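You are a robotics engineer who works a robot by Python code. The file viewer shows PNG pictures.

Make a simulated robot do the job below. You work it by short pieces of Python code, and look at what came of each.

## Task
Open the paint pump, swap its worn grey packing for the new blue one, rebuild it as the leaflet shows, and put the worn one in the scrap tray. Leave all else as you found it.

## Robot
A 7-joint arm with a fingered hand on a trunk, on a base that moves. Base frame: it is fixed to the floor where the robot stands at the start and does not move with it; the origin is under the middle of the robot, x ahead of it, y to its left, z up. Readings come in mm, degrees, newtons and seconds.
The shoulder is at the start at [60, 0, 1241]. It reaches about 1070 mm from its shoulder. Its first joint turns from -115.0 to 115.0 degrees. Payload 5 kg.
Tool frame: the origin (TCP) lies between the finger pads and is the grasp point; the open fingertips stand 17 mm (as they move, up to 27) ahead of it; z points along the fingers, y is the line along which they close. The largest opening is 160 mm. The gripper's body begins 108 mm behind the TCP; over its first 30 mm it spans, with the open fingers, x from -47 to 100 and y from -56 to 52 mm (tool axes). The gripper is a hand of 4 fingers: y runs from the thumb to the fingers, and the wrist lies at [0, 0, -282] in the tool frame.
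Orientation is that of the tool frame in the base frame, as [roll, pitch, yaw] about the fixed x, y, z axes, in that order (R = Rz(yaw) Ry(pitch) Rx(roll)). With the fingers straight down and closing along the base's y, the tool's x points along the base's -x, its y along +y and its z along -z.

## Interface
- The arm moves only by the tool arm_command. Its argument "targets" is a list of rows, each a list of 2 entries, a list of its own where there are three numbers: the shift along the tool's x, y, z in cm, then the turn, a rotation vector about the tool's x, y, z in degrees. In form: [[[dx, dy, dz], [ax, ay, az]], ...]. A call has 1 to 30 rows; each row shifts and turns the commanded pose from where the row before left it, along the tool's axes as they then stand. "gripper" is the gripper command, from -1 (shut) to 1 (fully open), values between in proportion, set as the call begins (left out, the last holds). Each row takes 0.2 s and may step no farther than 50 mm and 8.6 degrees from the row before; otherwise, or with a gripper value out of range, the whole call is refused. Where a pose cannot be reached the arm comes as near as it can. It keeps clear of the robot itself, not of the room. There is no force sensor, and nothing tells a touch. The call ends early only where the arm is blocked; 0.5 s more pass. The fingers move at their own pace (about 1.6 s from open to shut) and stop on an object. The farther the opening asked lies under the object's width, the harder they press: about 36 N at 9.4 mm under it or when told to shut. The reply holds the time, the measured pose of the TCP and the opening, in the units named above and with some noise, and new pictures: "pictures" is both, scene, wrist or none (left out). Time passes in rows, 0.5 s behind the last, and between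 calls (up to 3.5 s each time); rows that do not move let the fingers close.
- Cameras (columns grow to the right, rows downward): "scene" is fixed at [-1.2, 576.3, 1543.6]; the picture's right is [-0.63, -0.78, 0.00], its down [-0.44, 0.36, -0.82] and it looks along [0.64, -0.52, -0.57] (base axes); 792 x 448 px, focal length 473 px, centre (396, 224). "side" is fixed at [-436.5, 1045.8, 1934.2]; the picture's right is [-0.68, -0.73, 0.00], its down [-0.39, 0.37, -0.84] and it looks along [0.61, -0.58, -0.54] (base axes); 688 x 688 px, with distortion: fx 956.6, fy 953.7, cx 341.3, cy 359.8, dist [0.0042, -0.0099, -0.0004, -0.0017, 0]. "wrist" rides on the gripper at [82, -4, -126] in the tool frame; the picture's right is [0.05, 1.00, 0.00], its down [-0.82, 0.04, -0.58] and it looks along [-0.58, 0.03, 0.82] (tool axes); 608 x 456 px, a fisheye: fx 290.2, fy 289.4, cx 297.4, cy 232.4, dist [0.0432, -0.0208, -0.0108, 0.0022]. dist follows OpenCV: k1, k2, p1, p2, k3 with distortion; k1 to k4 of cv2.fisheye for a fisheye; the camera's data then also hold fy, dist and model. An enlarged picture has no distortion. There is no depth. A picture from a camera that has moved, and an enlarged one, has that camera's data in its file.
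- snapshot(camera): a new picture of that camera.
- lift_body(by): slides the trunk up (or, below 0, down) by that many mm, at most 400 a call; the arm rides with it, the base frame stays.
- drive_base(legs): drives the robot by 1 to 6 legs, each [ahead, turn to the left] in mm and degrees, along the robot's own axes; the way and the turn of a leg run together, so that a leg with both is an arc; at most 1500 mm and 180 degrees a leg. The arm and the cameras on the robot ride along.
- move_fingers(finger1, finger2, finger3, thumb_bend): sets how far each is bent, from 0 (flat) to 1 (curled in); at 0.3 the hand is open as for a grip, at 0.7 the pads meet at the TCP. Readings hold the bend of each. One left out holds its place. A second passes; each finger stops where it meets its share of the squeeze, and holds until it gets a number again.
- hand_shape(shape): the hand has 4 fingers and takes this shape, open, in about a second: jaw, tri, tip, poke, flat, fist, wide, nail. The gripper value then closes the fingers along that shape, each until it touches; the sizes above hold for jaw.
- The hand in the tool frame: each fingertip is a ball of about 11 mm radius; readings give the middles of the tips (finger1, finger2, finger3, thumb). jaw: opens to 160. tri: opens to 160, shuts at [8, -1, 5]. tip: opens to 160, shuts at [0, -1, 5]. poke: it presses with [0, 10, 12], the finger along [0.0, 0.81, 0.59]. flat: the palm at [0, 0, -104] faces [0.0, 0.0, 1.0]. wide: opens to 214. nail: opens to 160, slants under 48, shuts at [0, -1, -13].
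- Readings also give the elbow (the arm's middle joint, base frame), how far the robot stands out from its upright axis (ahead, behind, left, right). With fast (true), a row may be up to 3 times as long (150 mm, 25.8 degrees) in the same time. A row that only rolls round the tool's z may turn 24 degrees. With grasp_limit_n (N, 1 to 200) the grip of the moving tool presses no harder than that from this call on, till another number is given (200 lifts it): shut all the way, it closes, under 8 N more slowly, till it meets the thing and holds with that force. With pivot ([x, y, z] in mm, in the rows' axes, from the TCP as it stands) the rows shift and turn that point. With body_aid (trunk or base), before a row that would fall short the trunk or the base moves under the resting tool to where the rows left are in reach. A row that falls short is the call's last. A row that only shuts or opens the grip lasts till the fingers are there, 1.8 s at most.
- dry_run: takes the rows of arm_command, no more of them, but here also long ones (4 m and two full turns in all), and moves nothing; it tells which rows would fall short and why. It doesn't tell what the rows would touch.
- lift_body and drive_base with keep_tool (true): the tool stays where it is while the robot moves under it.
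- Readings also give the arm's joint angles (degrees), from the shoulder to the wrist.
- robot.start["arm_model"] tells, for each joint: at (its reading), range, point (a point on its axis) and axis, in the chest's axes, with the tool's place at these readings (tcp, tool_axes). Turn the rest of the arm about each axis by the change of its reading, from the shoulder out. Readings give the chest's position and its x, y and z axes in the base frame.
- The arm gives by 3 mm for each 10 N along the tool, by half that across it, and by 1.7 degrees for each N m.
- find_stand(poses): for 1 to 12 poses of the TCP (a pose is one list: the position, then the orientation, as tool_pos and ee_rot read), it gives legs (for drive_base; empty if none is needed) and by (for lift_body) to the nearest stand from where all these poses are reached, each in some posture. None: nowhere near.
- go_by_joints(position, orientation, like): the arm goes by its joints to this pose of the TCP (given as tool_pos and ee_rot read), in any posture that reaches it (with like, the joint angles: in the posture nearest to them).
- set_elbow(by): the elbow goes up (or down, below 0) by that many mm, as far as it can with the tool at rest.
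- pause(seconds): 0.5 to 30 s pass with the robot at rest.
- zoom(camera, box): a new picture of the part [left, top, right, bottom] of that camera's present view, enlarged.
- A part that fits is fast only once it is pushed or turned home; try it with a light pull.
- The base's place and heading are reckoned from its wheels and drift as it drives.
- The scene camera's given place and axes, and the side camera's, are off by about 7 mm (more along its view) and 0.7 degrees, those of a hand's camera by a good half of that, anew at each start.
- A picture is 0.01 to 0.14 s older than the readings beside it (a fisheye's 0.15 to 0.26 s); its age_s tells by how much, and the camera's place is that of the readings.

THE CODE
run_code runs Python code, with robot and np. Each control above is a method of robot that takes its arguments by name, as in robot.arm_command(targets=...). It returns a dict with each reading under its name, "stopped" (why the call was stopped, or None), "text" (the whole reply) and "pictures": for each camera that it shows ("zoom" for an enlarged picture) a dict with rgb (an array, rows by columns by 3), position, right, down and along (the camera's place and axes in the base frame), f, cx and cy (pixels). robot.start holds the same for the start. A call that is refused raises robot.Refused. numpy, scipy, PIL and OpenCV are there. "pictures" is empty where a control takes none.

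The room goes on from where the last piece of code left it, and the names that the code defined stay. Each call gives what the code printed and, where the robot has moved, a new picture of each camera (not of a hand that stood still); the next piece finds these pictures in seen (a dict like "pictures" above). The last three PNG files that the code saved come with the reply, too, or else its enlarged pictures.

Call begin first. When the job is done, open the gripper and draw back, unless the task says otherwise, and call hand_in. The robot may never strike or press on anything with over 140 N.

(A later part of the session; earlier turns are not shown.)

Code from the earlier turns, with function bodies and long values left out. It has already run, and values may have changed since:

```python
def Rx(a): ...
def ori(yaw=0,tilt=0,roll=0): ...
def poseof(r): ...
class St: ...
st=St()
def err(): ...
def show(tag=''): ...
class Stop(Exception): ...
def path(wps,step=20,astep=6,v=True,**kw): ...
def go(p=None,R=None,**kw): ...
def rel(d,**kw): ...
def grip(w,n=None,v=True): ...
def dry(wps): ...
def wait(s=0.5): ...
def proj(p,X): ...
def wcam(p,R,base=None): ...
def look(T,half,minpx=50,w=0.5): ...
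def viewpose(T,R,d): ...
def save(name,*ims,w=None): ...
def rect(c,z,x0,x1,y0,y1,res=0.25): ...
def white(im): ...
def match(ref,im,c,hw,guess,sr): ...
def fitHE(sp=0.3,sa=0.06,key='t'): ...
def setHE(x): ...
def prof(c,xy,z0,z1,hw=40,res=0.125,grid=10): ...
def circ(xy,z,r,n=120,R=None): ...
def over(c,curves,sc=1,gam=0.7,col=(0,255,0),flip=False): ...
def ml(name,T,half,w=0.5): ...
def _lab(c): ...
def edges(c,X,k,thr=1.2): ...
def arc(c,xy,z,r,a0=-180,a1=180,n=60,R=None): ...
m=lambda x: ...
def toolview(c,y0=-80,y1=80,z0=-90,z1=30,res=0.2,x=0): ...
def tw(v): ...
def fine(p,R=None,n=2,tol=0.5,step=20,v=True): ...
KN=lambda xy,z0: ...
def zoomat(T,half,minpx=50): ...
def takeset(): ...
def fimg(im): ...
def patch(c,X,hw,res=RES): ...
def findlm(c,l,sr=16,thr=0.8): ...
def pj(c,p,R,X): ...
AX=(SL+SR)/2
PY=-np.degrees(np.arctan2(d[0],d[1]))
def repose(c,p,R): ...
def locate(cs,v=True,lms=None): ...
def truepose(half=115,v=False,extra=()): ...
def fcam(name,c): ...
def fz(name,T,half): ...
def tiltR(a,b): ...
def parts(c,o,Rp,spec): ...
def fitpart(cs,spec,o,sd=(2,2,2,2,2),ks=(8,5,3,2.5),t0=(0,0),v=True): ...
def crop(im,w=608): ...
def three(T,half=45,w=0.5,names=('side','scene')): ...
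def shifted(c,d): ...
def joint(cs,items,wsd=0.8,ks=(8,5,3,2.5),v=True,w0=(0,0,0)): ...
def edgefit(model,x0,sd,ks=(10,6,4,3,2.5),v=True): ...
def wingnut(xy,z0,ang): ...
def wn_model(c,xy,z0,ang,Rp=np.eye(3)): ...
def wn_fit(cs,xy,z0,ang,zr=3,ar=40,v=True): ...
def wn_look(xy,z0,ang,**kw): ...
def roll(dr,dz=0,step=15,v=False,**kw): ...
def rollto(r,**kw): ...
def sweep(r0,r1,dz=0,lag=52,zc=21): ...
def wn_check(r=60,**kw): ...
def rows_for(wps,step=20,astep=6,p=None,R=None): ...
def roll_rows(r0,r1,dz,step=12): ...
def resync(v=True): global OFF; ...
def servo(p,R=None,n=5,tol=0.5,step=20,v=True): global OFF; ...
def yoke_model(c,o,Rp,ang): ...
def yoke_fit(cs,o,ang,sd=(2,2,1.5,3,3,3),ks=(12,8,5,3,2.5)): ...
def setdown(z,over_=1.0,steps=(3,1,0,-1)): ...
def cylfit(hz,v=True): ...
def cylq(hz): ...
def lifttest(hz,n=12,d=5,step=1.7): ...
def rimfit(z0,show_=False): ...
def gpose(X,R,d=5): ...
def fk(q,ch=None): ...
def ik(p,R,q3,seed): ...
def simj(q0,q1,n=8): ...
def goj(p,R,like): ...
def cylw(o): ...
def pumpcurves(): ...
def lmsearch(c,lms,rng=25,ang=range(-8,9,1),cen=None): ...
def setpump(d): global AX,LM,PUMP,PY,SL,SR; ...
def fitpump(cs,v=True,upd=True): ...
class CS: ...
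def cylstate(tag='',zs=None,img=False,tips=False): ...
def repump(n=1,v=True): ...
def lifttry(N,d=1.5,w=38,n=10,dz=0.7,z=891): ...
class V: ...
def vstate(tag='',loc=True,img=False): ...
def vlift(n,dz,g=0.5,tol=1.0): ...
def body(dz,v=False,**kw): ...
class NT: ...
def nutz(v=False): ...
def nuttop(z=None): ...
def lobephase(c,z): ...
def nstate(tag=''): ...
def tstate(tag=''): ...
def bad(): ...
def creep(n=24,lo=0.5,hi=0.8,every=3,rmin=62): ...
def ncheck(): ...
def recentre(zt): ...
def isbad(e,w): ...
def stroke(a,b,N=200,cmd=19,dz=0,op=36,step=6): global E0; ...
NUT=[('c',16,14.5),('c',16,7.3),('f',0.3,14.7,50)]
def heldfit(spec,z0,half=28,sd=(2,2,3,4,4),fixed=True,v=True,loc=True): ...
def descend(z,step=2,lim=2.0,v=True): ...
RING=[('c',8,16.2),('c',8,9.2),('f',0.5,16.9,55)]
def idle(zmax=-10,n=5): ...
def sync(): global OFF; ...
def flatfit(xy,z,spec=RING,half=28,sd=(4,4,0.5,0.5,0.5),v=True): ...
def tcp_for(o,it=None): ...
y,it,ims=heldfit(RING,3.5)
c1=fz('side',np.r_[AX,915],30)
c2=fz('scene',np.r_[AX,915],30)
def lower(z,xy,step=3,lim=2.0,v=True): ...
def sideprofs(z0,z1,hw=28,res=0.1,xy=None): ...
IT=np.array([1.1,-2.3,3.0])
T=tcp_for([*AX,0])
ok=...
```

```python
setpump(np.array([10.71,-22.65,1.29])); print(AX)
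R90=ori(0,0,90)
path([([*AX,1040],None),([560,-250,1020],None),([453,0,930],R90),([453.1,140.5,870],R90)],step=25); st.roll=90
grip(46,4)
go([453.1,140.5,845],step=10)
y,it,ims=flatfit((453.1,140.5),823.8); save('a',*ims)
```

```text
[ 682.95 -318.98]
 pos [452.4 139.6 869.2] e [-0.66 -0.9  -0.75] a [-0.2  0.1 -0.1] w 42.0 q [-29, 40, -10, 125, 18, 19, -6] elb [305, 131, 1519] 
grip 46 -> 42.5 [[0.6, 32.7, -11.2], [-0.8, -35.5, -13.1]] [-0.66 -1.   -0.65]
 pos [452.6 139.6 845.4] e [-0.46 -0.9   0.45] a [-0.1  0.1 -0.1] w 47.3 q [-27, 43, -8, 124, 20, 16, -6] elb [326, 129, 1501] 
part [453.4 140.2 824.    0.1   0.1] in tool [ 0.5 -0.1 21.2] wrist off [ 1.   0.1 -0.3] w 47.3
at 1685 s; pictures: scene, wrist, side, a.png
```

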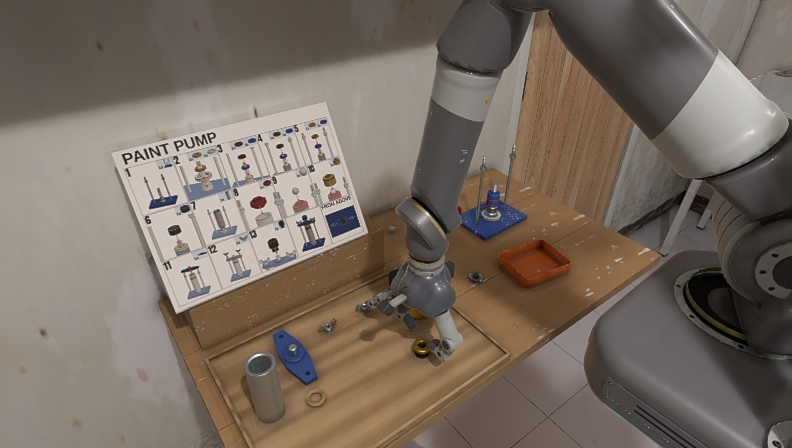

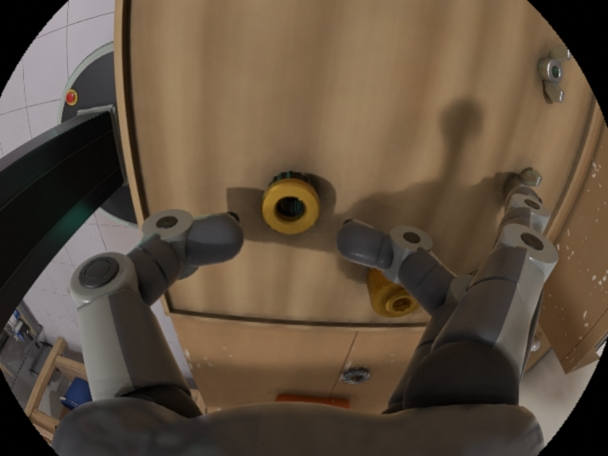

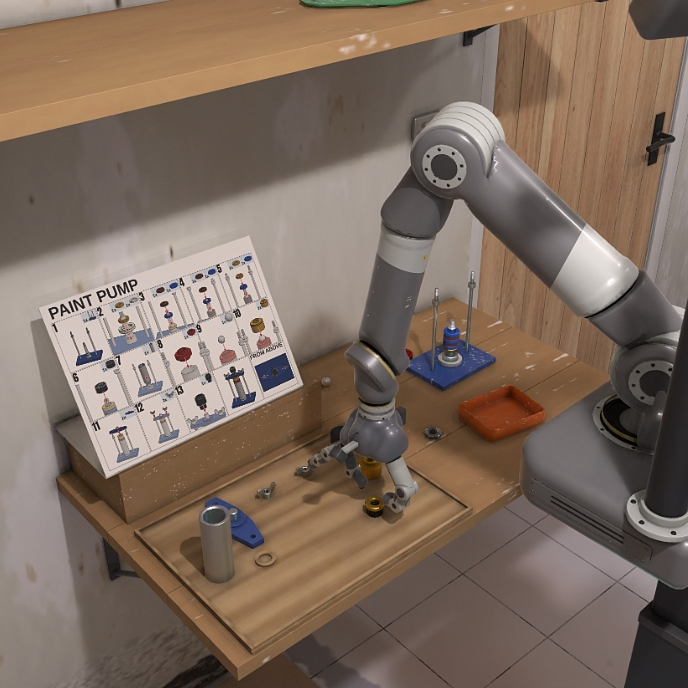

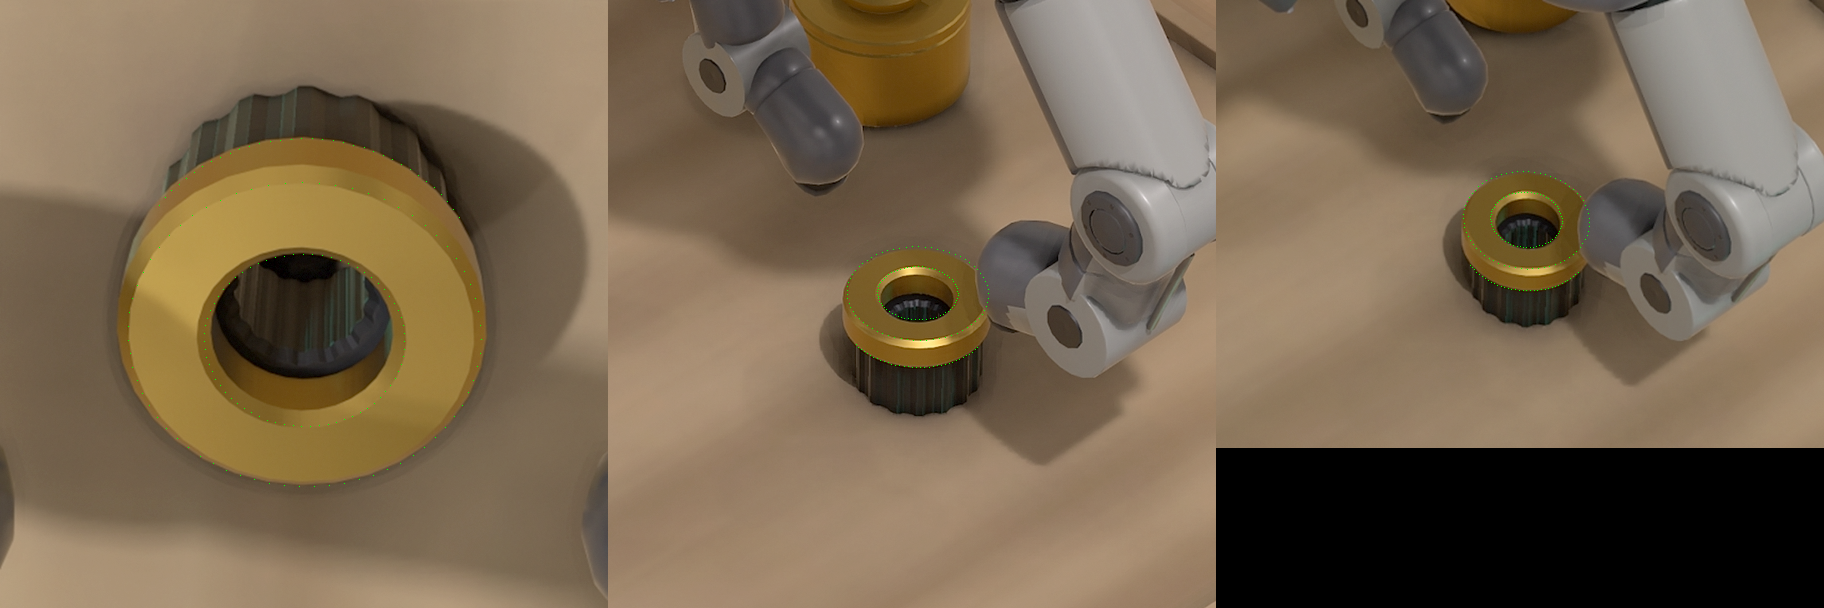

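```python
go([453.4+1.0,140.3,816.5],step=8)
y,it,ims=flatfit((453.3,140.3),823.9)
rel(st.R@[it[0]*0.7,(it[1]+1.3)*0.7,0],v=False)
grip(39,4); grip(20,4); wait(0.5); print(st.r['width'],st.r['fingertips']); 
rel([0,0,24],step=6); print(st.r['width'],st.r['fingertips'])
y,it,ims=heldfit(RING,-7.5,loc=False); save('a',*ims)
```

```text
pos [454.6 141.4 816.1] e [ 0.24  1.1  -0.35] a [-0.1  0.  -0.1] w 47.3 q [-25, 48, -6, 122, 21, 13, -6] elb [344, 130, 1475] 
part [453.3 140.3 824.    0.1   0.1] in tool [-0.2 -2.3 -7.4] wrist off [ 1.3 -0.8  0.4] w 47.3
grip 39 -> 39.5 [[-0.2, 30.2, -11.9], [-0.1, -32.2, -14.2]] [-0.16 -0.9   0.65]
grip 20 -> 30.3 [[0.7, 25.4, -11.9], [-0.5, -28.6, -14.1]] [-0.26 -0.9   0.55]
29.9 [[29.9, 106.6, -2.1], [0.7, 25.4, -11.9], [-30.0, 107.8, -2.0], [-0.5, -28.6, -14.1]]
 pos [453.8 139.5 839.3] e [ 0.14 -0.7  -1.15] a [ 0.   0.  -0.2] w 29.8 q [-27, 44, -8, 124, 20, 15, -6] elb [328, 127, 1494] 
29.8 [[30.2, 105.7, -1.5], [0.7, 25.4, -11.9], [-30.0, 105.3, -1.4], [-0.5, -28.6, -14.1]]
part [454.3 139.9 846.1   1.2   0.9] in tool [ 0.2 -0.5 -6.9] wrist off [1.  0.2 0.1] w 29.8
at 1691 s; pictures: scene, wrist, side, a.png
```

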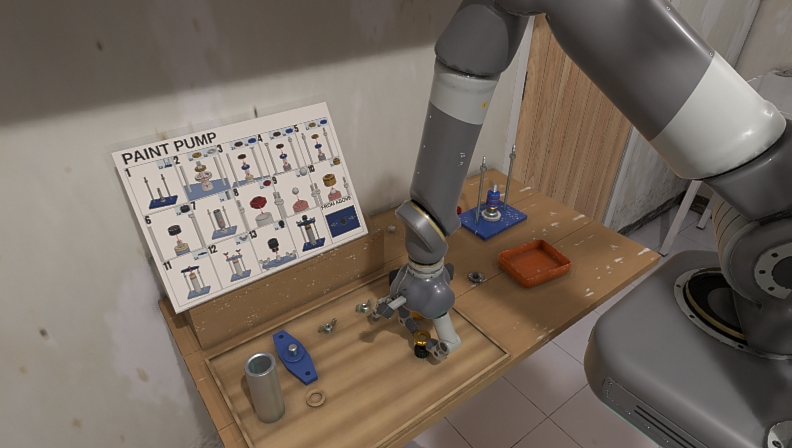

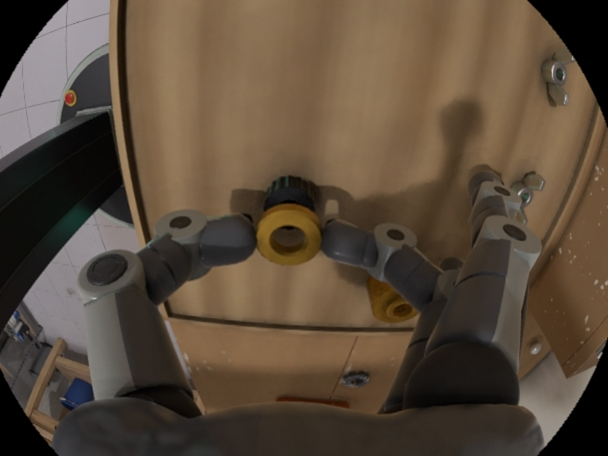

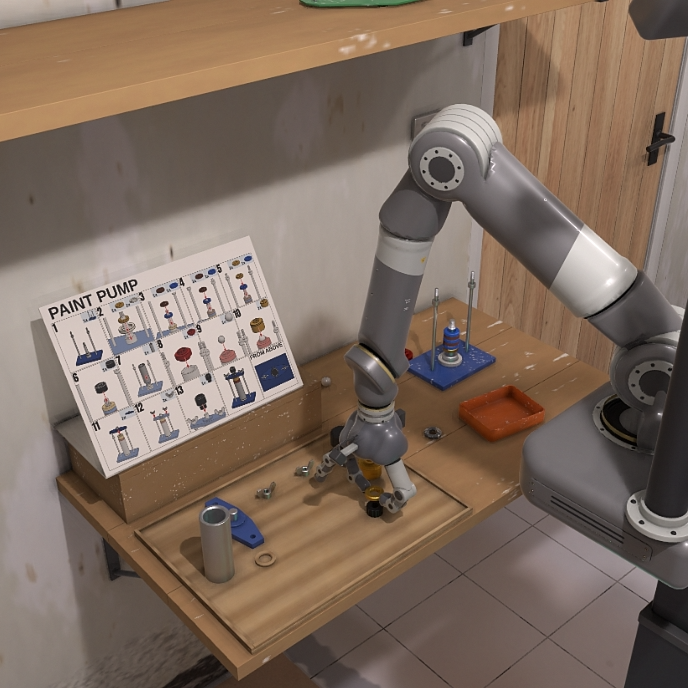

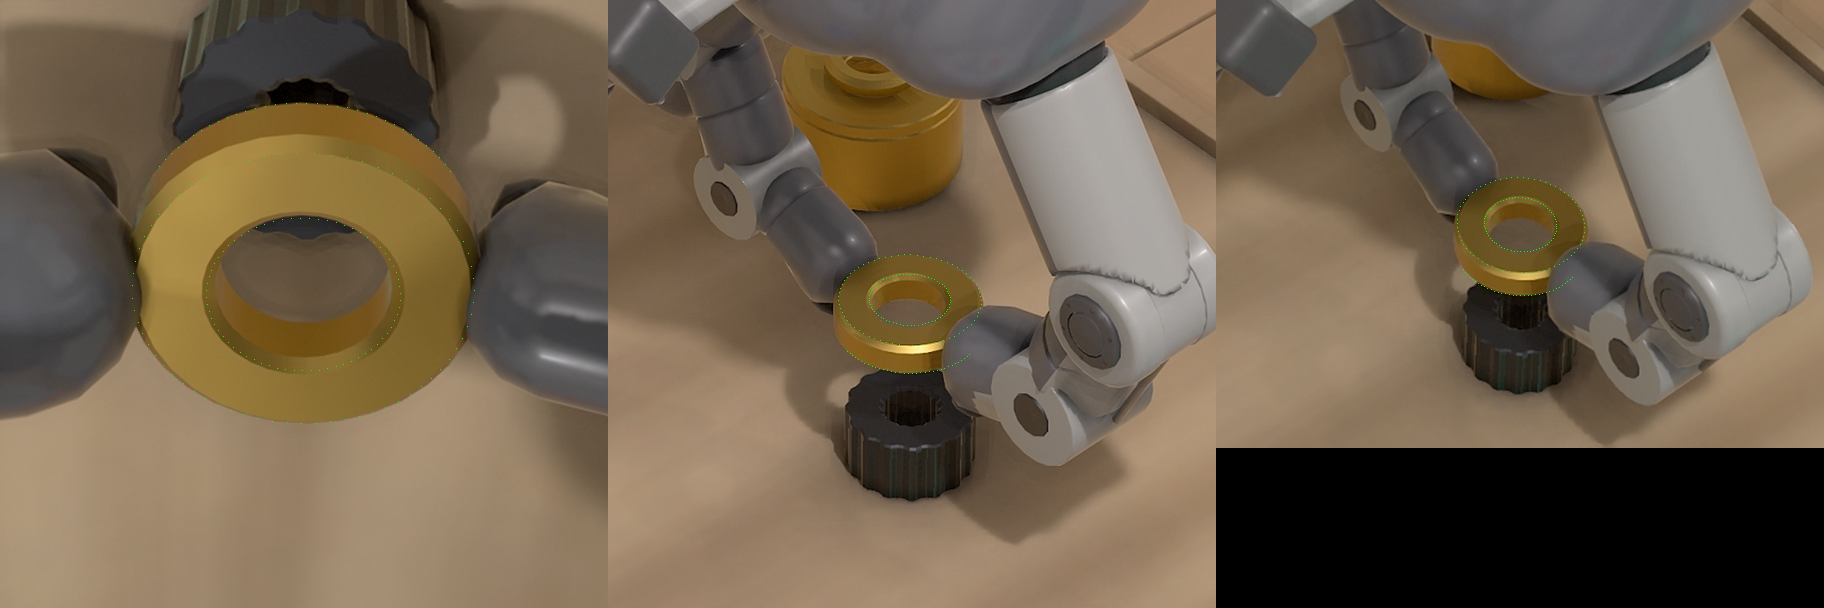

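```python
R80=ori(PY,0,80)
path([([453,140,900],None),([500,-50,980],None),([600,-290,1040],R80),([*AX,1040],R80)],step=25); st.roll=80
go([*AX,945],step=12)
y,it,ims=heldfit(RING,-7); IT=it.copy()
q,Q,cs=servo(tcp_for([*AX,923.5]),step=8)
y,it,ims=heldfit(RING,-7); save('a',*ims); print(y[:2]-AX)
save('b',*sideprofs(880,945))
```

```text
pos [ 681.9 -319.  1042.1] e [-1.09 -0.02  2.15] a [-0.13  0.18 -0.5 ] w 29.4 q [18, 53, -18, 64, -7, 78, -65] elb [370, -114, 1453] 
 pos [ 682.2 -319.7  946.4] e [-0.79 -0.72  1.45] a [-0.23  0.17  0.1 ] w 29.4 q [19, 60, -15, 65, -3, 67, -62] elb [392, -125, 1407] 
part [ 682.3 -320.   953.2    0.2    0.9] in tool [ 0.1 -1.  -7.1] wrist off [-0.  -0.1  0.1] w 29.4
servo err [-0.02 -0.08 -0.26] OFF [0.74 0.48 0.74] it 2
part [ 683.1 -319.1  923.1    0.7    0.9] in tool [ 0.1 -0.8 -6.9] wrist off [ 0.  -0.1  0.2] w 29.4
[ 0.16 -0.16]
at 1704 s; pictures: scene, wrist, side, a.png, b.png
```

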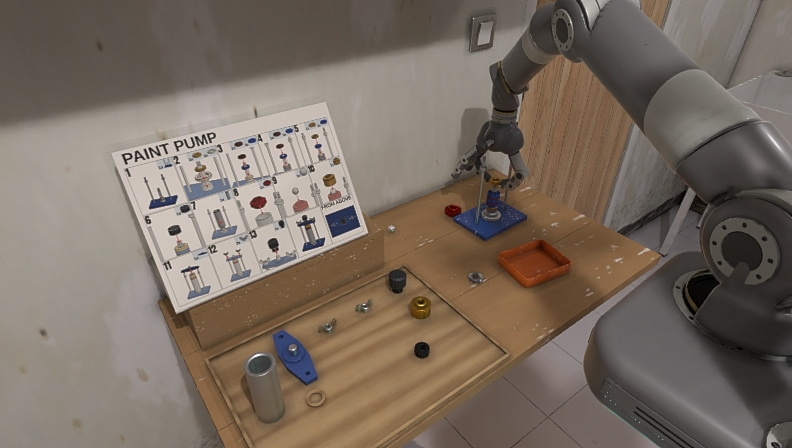

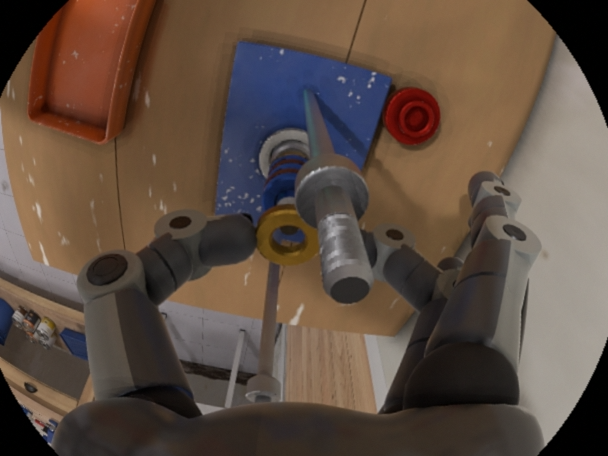

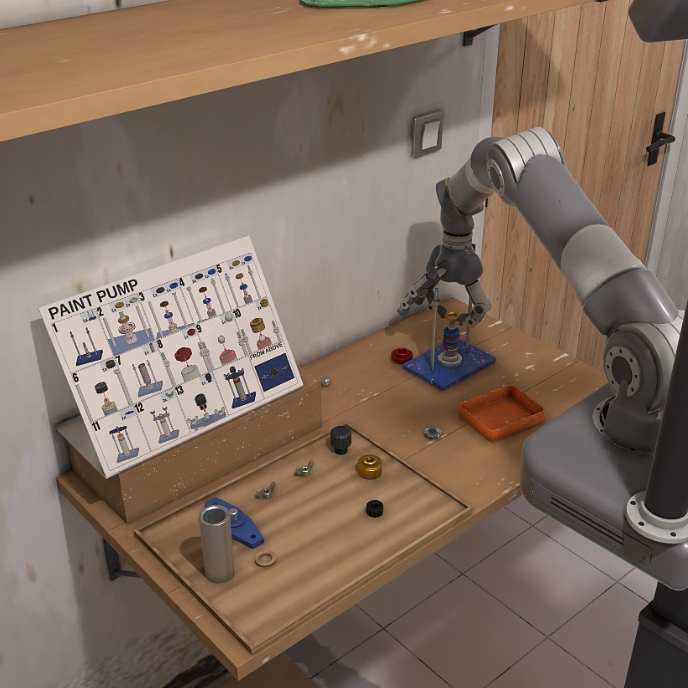

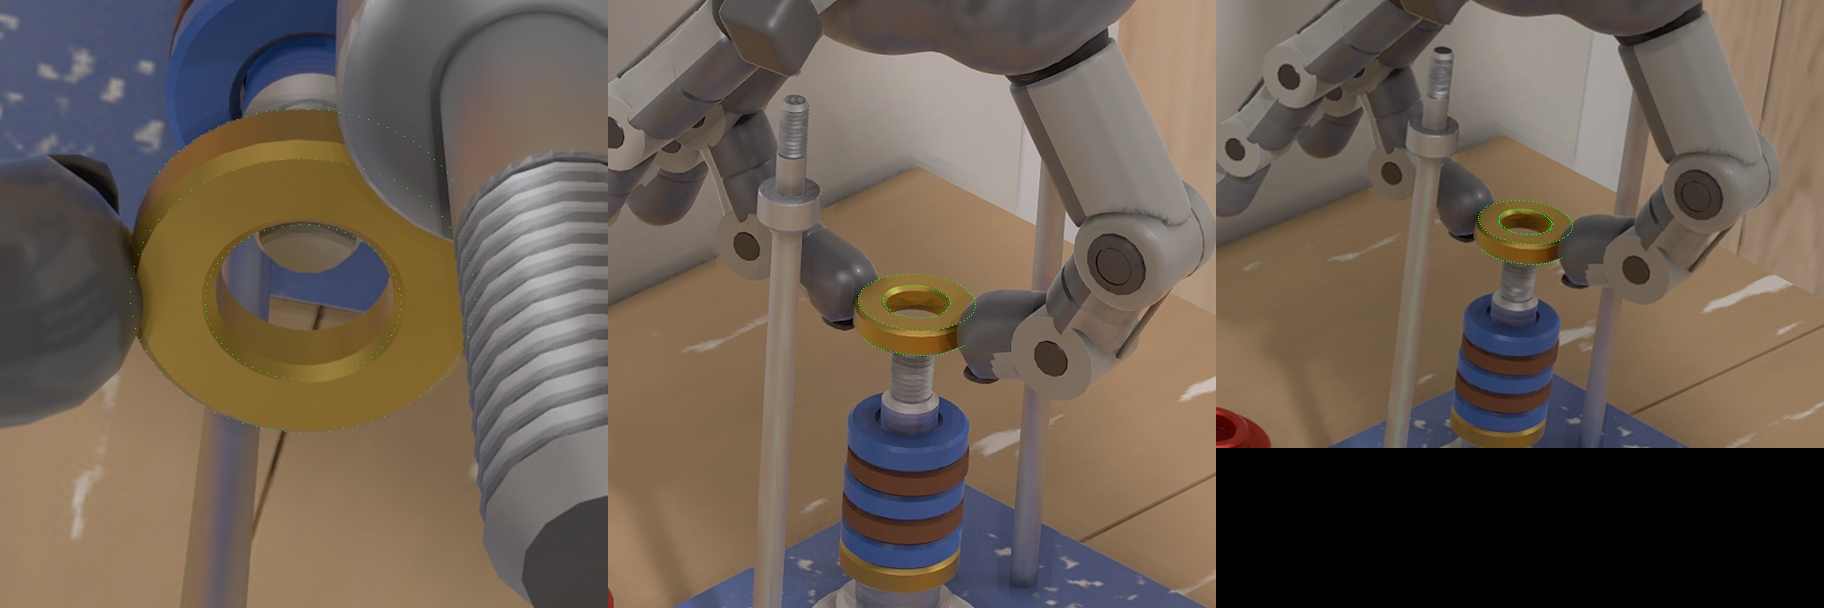

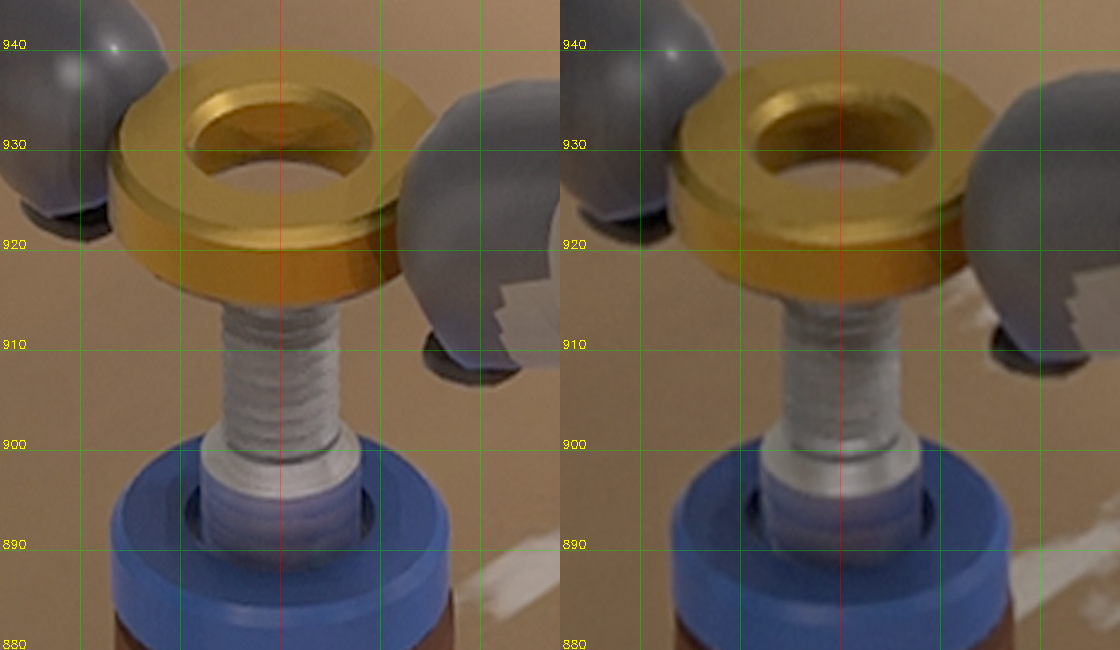

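```python
T=tcp_for([*AX,0])
ok=lower(896,T,step=7)
if ok: ok=lower(887,T,step=3)
save('b',*sideprofs(865,925))
```

```text
down [ -0.   -0.1 908.8] [-0.  -0.1 -0.3] [-0.23  0.17  0.1 ] 29.4
down [ -0.2  -0.5 902.1] [-0.2 -0.5 -0.1] [-0.23  0.17  0.1 ] 29.4
down [ -0.5  -0.5 896.1] [-0.5 -0.7  0. ] [-0.23  0.17  0.1 ] 29.4
down [  0.2   0.2 892.8] [ 0.4  0.5 -0.4] [-0.23  0.17  0.1 ] 29.4
down [ -0.3  -0.7 889.8] [-0.1 -0.4 -0.4] [-0.23  0.17  0.1 ] 29.4
down [ -0.2   0.1 887.2] [ 0.1  0.1 -0.2] [-0.23  0.17  0.1 ] 29.4
at 1711 s; pictures: scene, wrist, side, b.png
```

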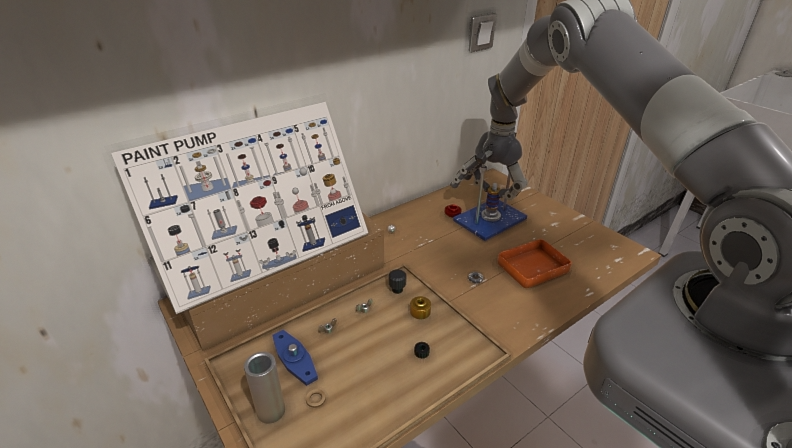

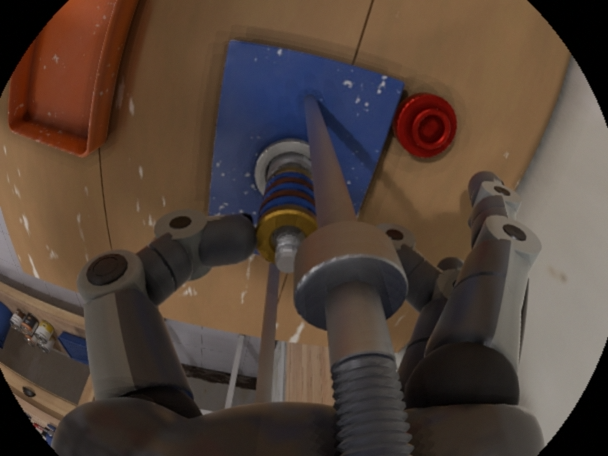

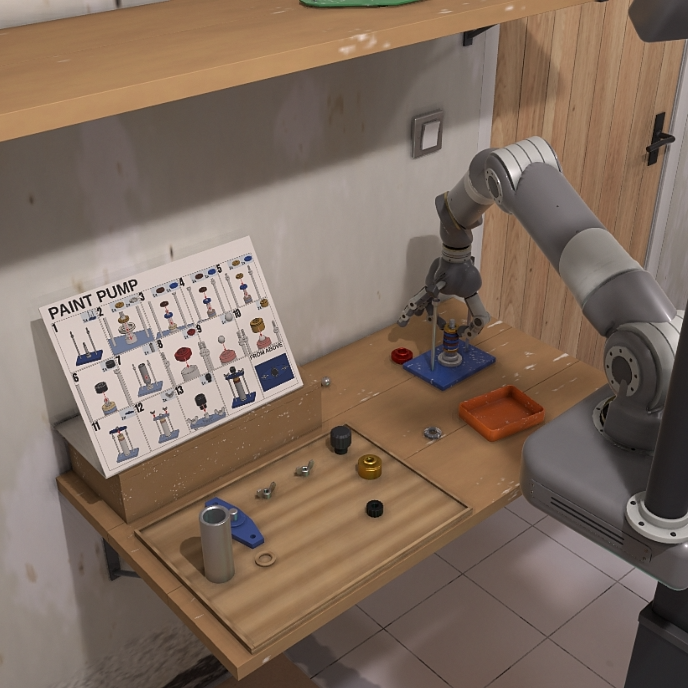

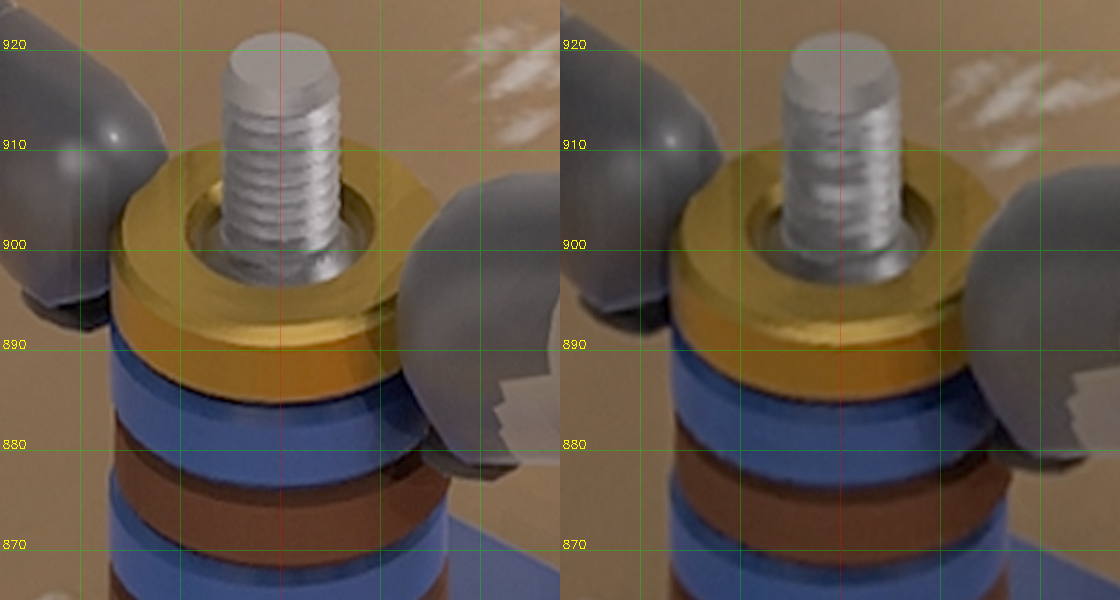

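```python
rel([0,0,-0.6],v=False); grip(46); wait(0.5)
go(st.p+[0,0,70],step=12)
pb=sideprofs(850,925)
path([([*AX,1040],None),([560,-250,1020],None),([453,0,930],R90),([453.1,140.1,860],R90)],step=25); st.roll=90
go([453.1,140.1,835],step=10)
y,it,ims=flatfit((453.1,140.1),807.8,spec=NUT); save('a',*ims); save('b',*pb)
```

```text
grip 46 -> 47.4 [[0.3, 33.3, -12.1], [-0.2, -36.4, -13.7]] [-0.34 -0.52  0.25]
 pos [ 683.  -317.1  955.5] e [ 0.06  1.58 -0.35] a [-0.31  0.05  0.1 ] w 47.4 q [18, 58, -16, 66, -3, 68, -63] elb [389, -118, 1414] 
 pos [453.6 140.9 859.2] e [ 0.46  0.79 -0.75] a [-0.1  0.1  0.1] w 47.5 q [-30, 41, -11, 125, 22, 19, -9] elb [309, 134, 1510] 
 pos [452.6 139.5 834.7] e [-0.54 -0.61 -0.25] a [-0.   0.1  0.1] w 47.5 q [-28, 45, -9, 124, 24, 15, -10] elb [330, 135, 1492] 
part [453.  140.1 807.8   0.1   0.1] in tool [ 0.3 -0.4 26.9] wrist off [ 0.8  0.3 -0.5] w 47.5
at 1723 s; pictures: scene, wrist, side, a.png, b.png
```

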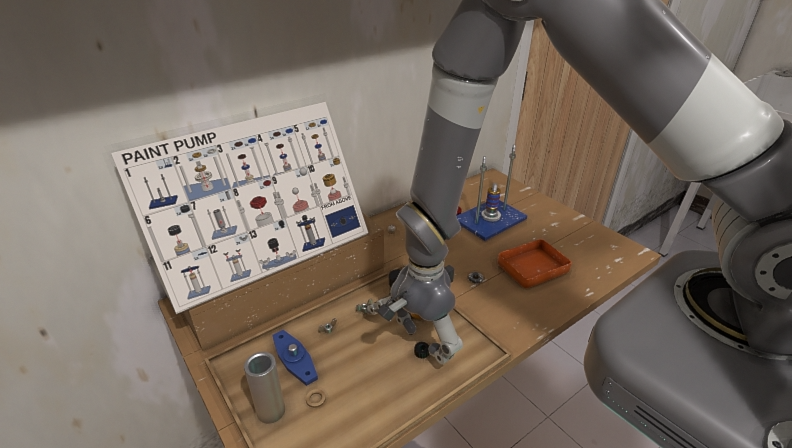

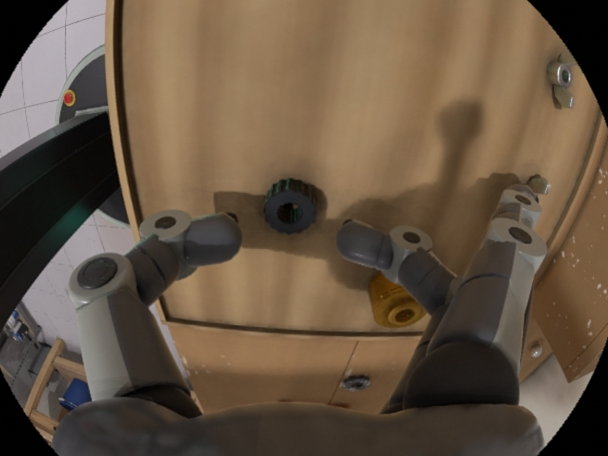

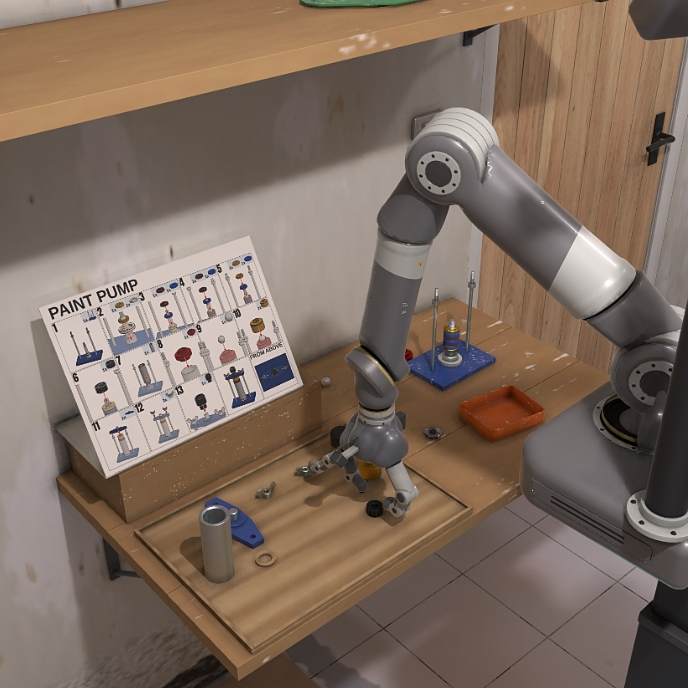

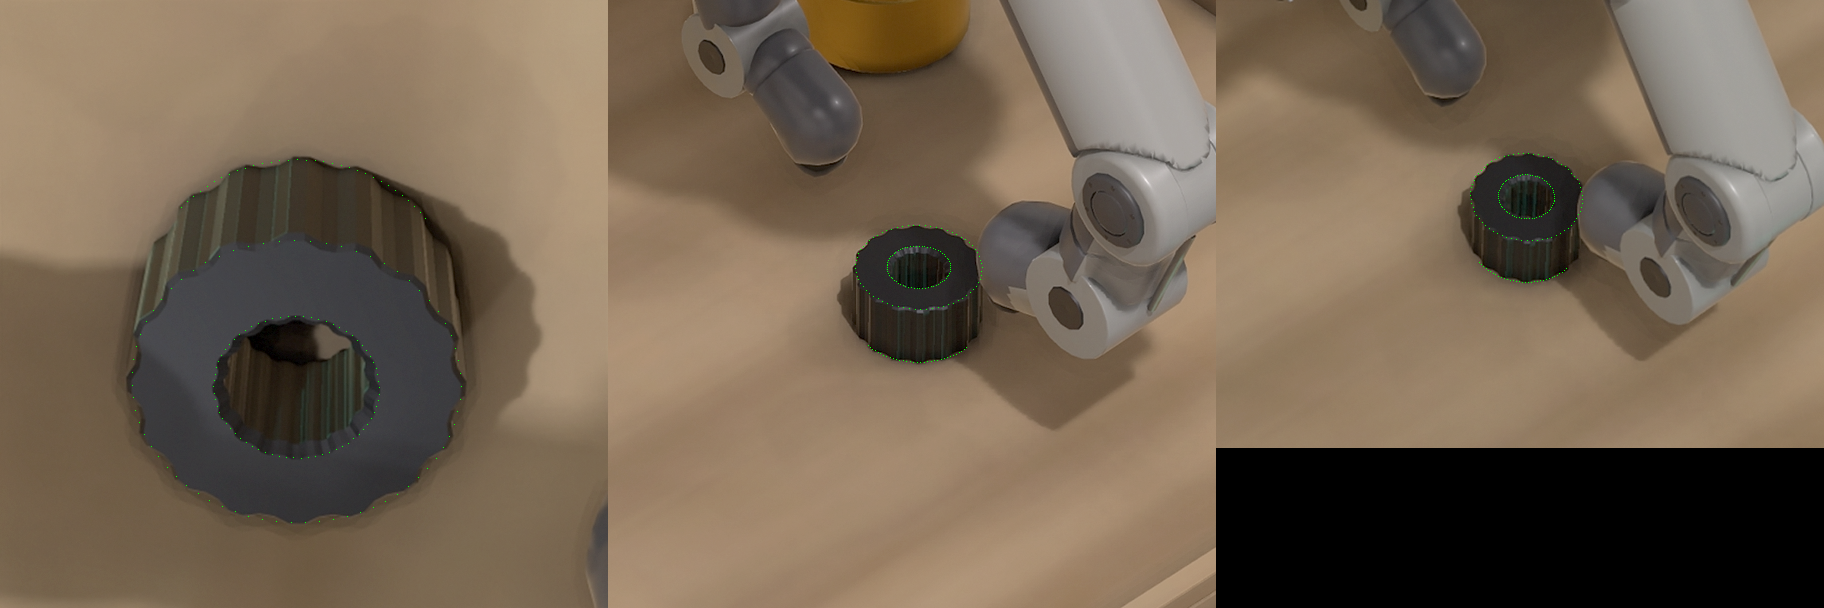

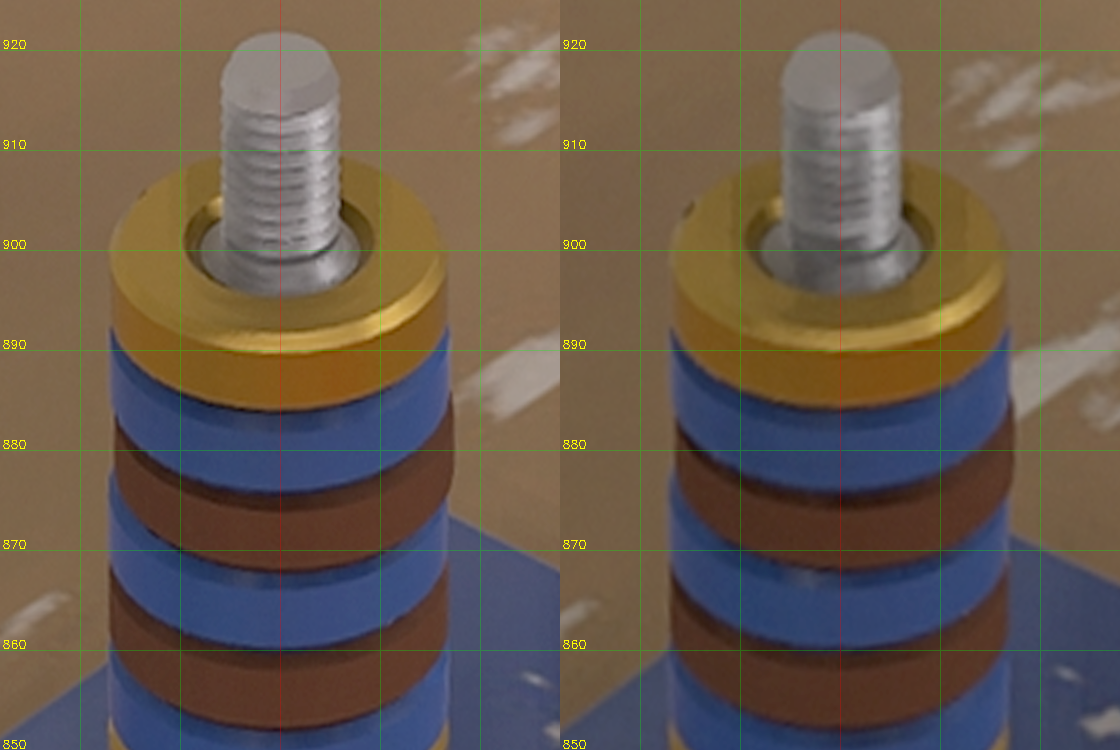

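```python
go([453.0+0.6,140.2,808.6],step=8)
y,it,ims=flatfit((453.0,140.1),807.8,spec=NUT)
rel(st.R@[it[0]*0.7,(it[1]+1.0)*0.7,0],v=False)
grip(35,5); grip(22,5); print(st.r['width'],st.r['fingertips'],err()); idle()
rel([0,0,30],step=6); print(st.r['width'],st.r['fingertips'])
y,it,ims=heldfit(NUT,0.5,loc=False); save('a',*ims)
```

```text
pos [453.2 140.2 808.4] e [-0.44 -0.01 -0.15] a [-0.   0.1  0.1] w 47.5 q [-26, 49, -7, 122, 25, 12, -10] elb [347, 133, 1473] 
part [452.9 140.2 808.    0.2   0.1] in tool [ 0.3 -1.6  0.6] wrist off [ 1.4 -0.3 -0.1] w 47.5
grip 35 -> 34.2 [[0.1, 26.4, -12.6], [-0.4, -30.6, -14.0]] [-0.84 -0.51  1.45]
grip 22 -> 26.2 [[-0.1, 22.8, -12.3], [-0.2, -27.7, -14.1]] [ 0.06 -0.41  0.25]
26.2 [[30.0, 116.0, -7.3], [-0.1, 22.8, -12.3], [-29.8, 115.6, -8.8], [-0.2, -27.7, -14.1]] (array([ 0.06, -0.41,  0.25]), array([ 0. , -0.3, -0. ]))
idle [[29.9, 121.1, -10.5], [-29.9, 121.5, -11.9]]
 pos [453.4 140.2 839.7] e [ 0.26 -0.21  1.15] a [ 0.1  0.  -0. ] w 135.2 q [-28, 44, -9, 124, 24, 16, -10] elb [327, 136, 1496] 
135.2 [[29.9, 121.1, -10.5], [0.3, 21.7, -11.6], [-29.9, 121.5, -11.9], [-0.2, -27.7, -14.1]]
part [453.3 139.7 838.1   0.8   1.6] in tool [-0.6 -1.2  1.2] wrist off [1.2 0.  0. ] w 135.2
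at 1730 s; pictures: scene, wrist, side, a.png
```

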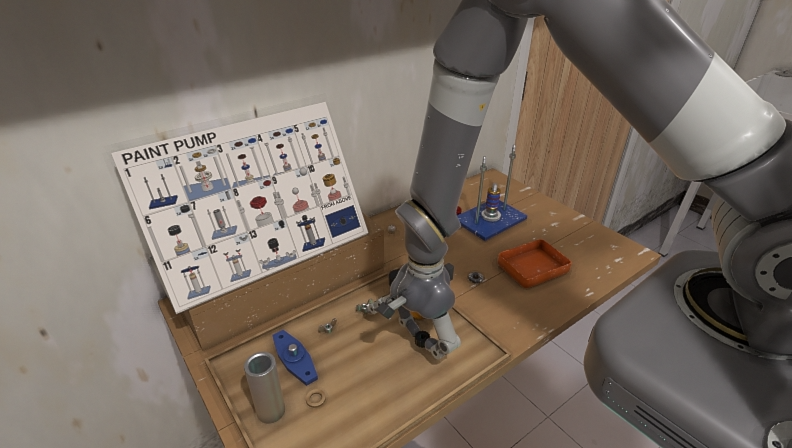

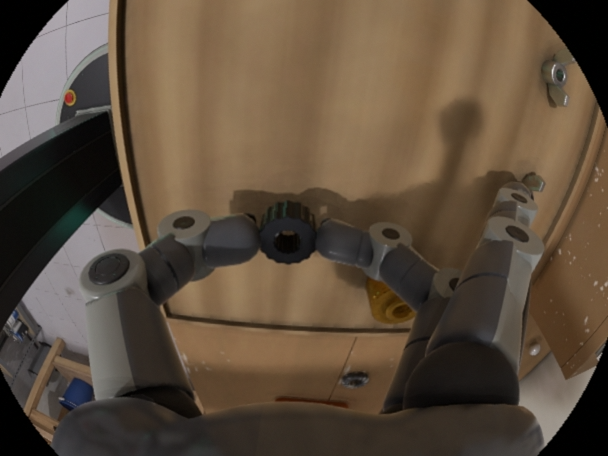

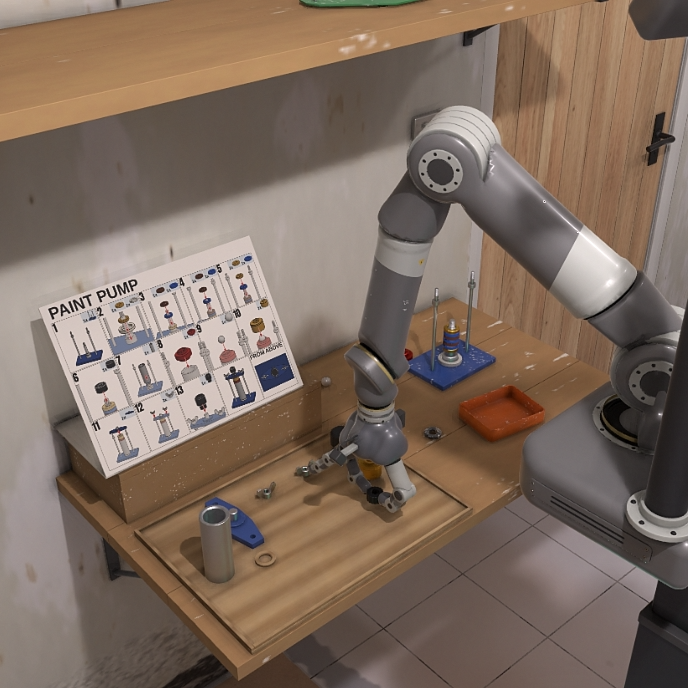

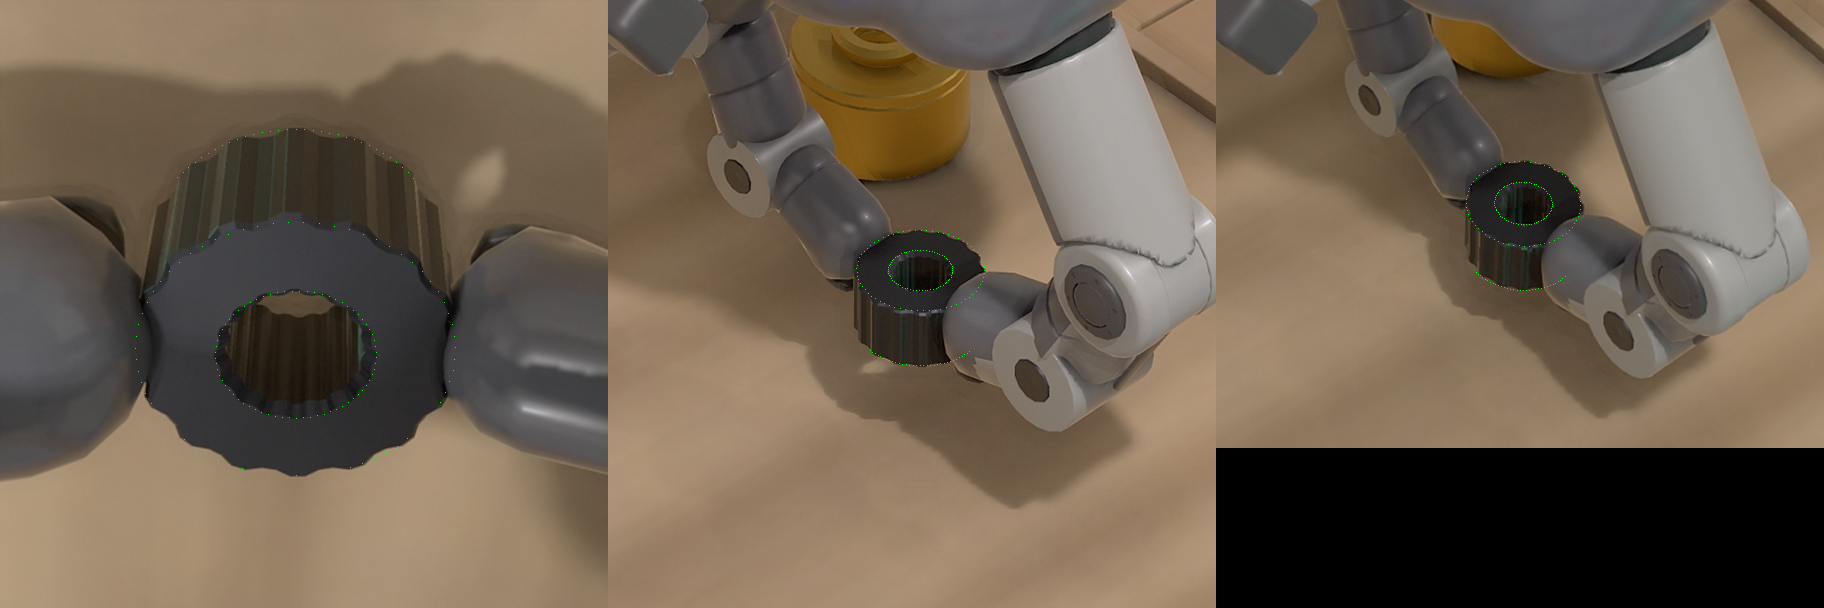

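```python
path([([453,140,900],None),([500,-50,980],None),([600,-290,1040],R80),([*AX,1040],R80)],step=25); st.roll=80
go([*AX,950],step=12)
y,it,ims=heldfit(NUT,1.2); IT=it.copy()
q,Q,cs=servo(tcp_for([*AX,922]),step=8,tol=0.35)
y,it,ims=heldfit(NUT,1.2); save('a',*ims); print(y[:2]-AX)
save('b',*sideprofs(885,950))
```

```text
pos [ 685.2 -319.5 1039.5] e [ 2.23 -0.52 -0.45] a [-0.11  0.08 -0.  ] w 135.1 q [16, 54, -20, 63, -4, 78, -67] elb [376, -108, 1449] 
 pos [ 682.8 -318.2  949.6] e [-0.17  0.78 -0.35] a [-0.2  -0.03 -0.  ] w 135.1 q [17, 60, -18, 65, 0, 68, -64] elb [392, -119, 1410] 
part [ 682.8 -318.8  949.6    1.1    0.6] in tool [-0.3 -0.9  1. ] wrist off [-0.1 -0.1  0. ] w 135.1
servo err [0.34 0.   0.01] OFF [0.43 0.33 0.95] it 3
part [ 683.2 -319.3  921.3    0.5    1.1] in tool [-0.5 -1.   1.3] wrist off [-0.1 -0.1 -0. ] w 135.1
[ 0.26 -0.35]
at 1743 s; pictures: scene, wrist, side, a.png, b.png
```

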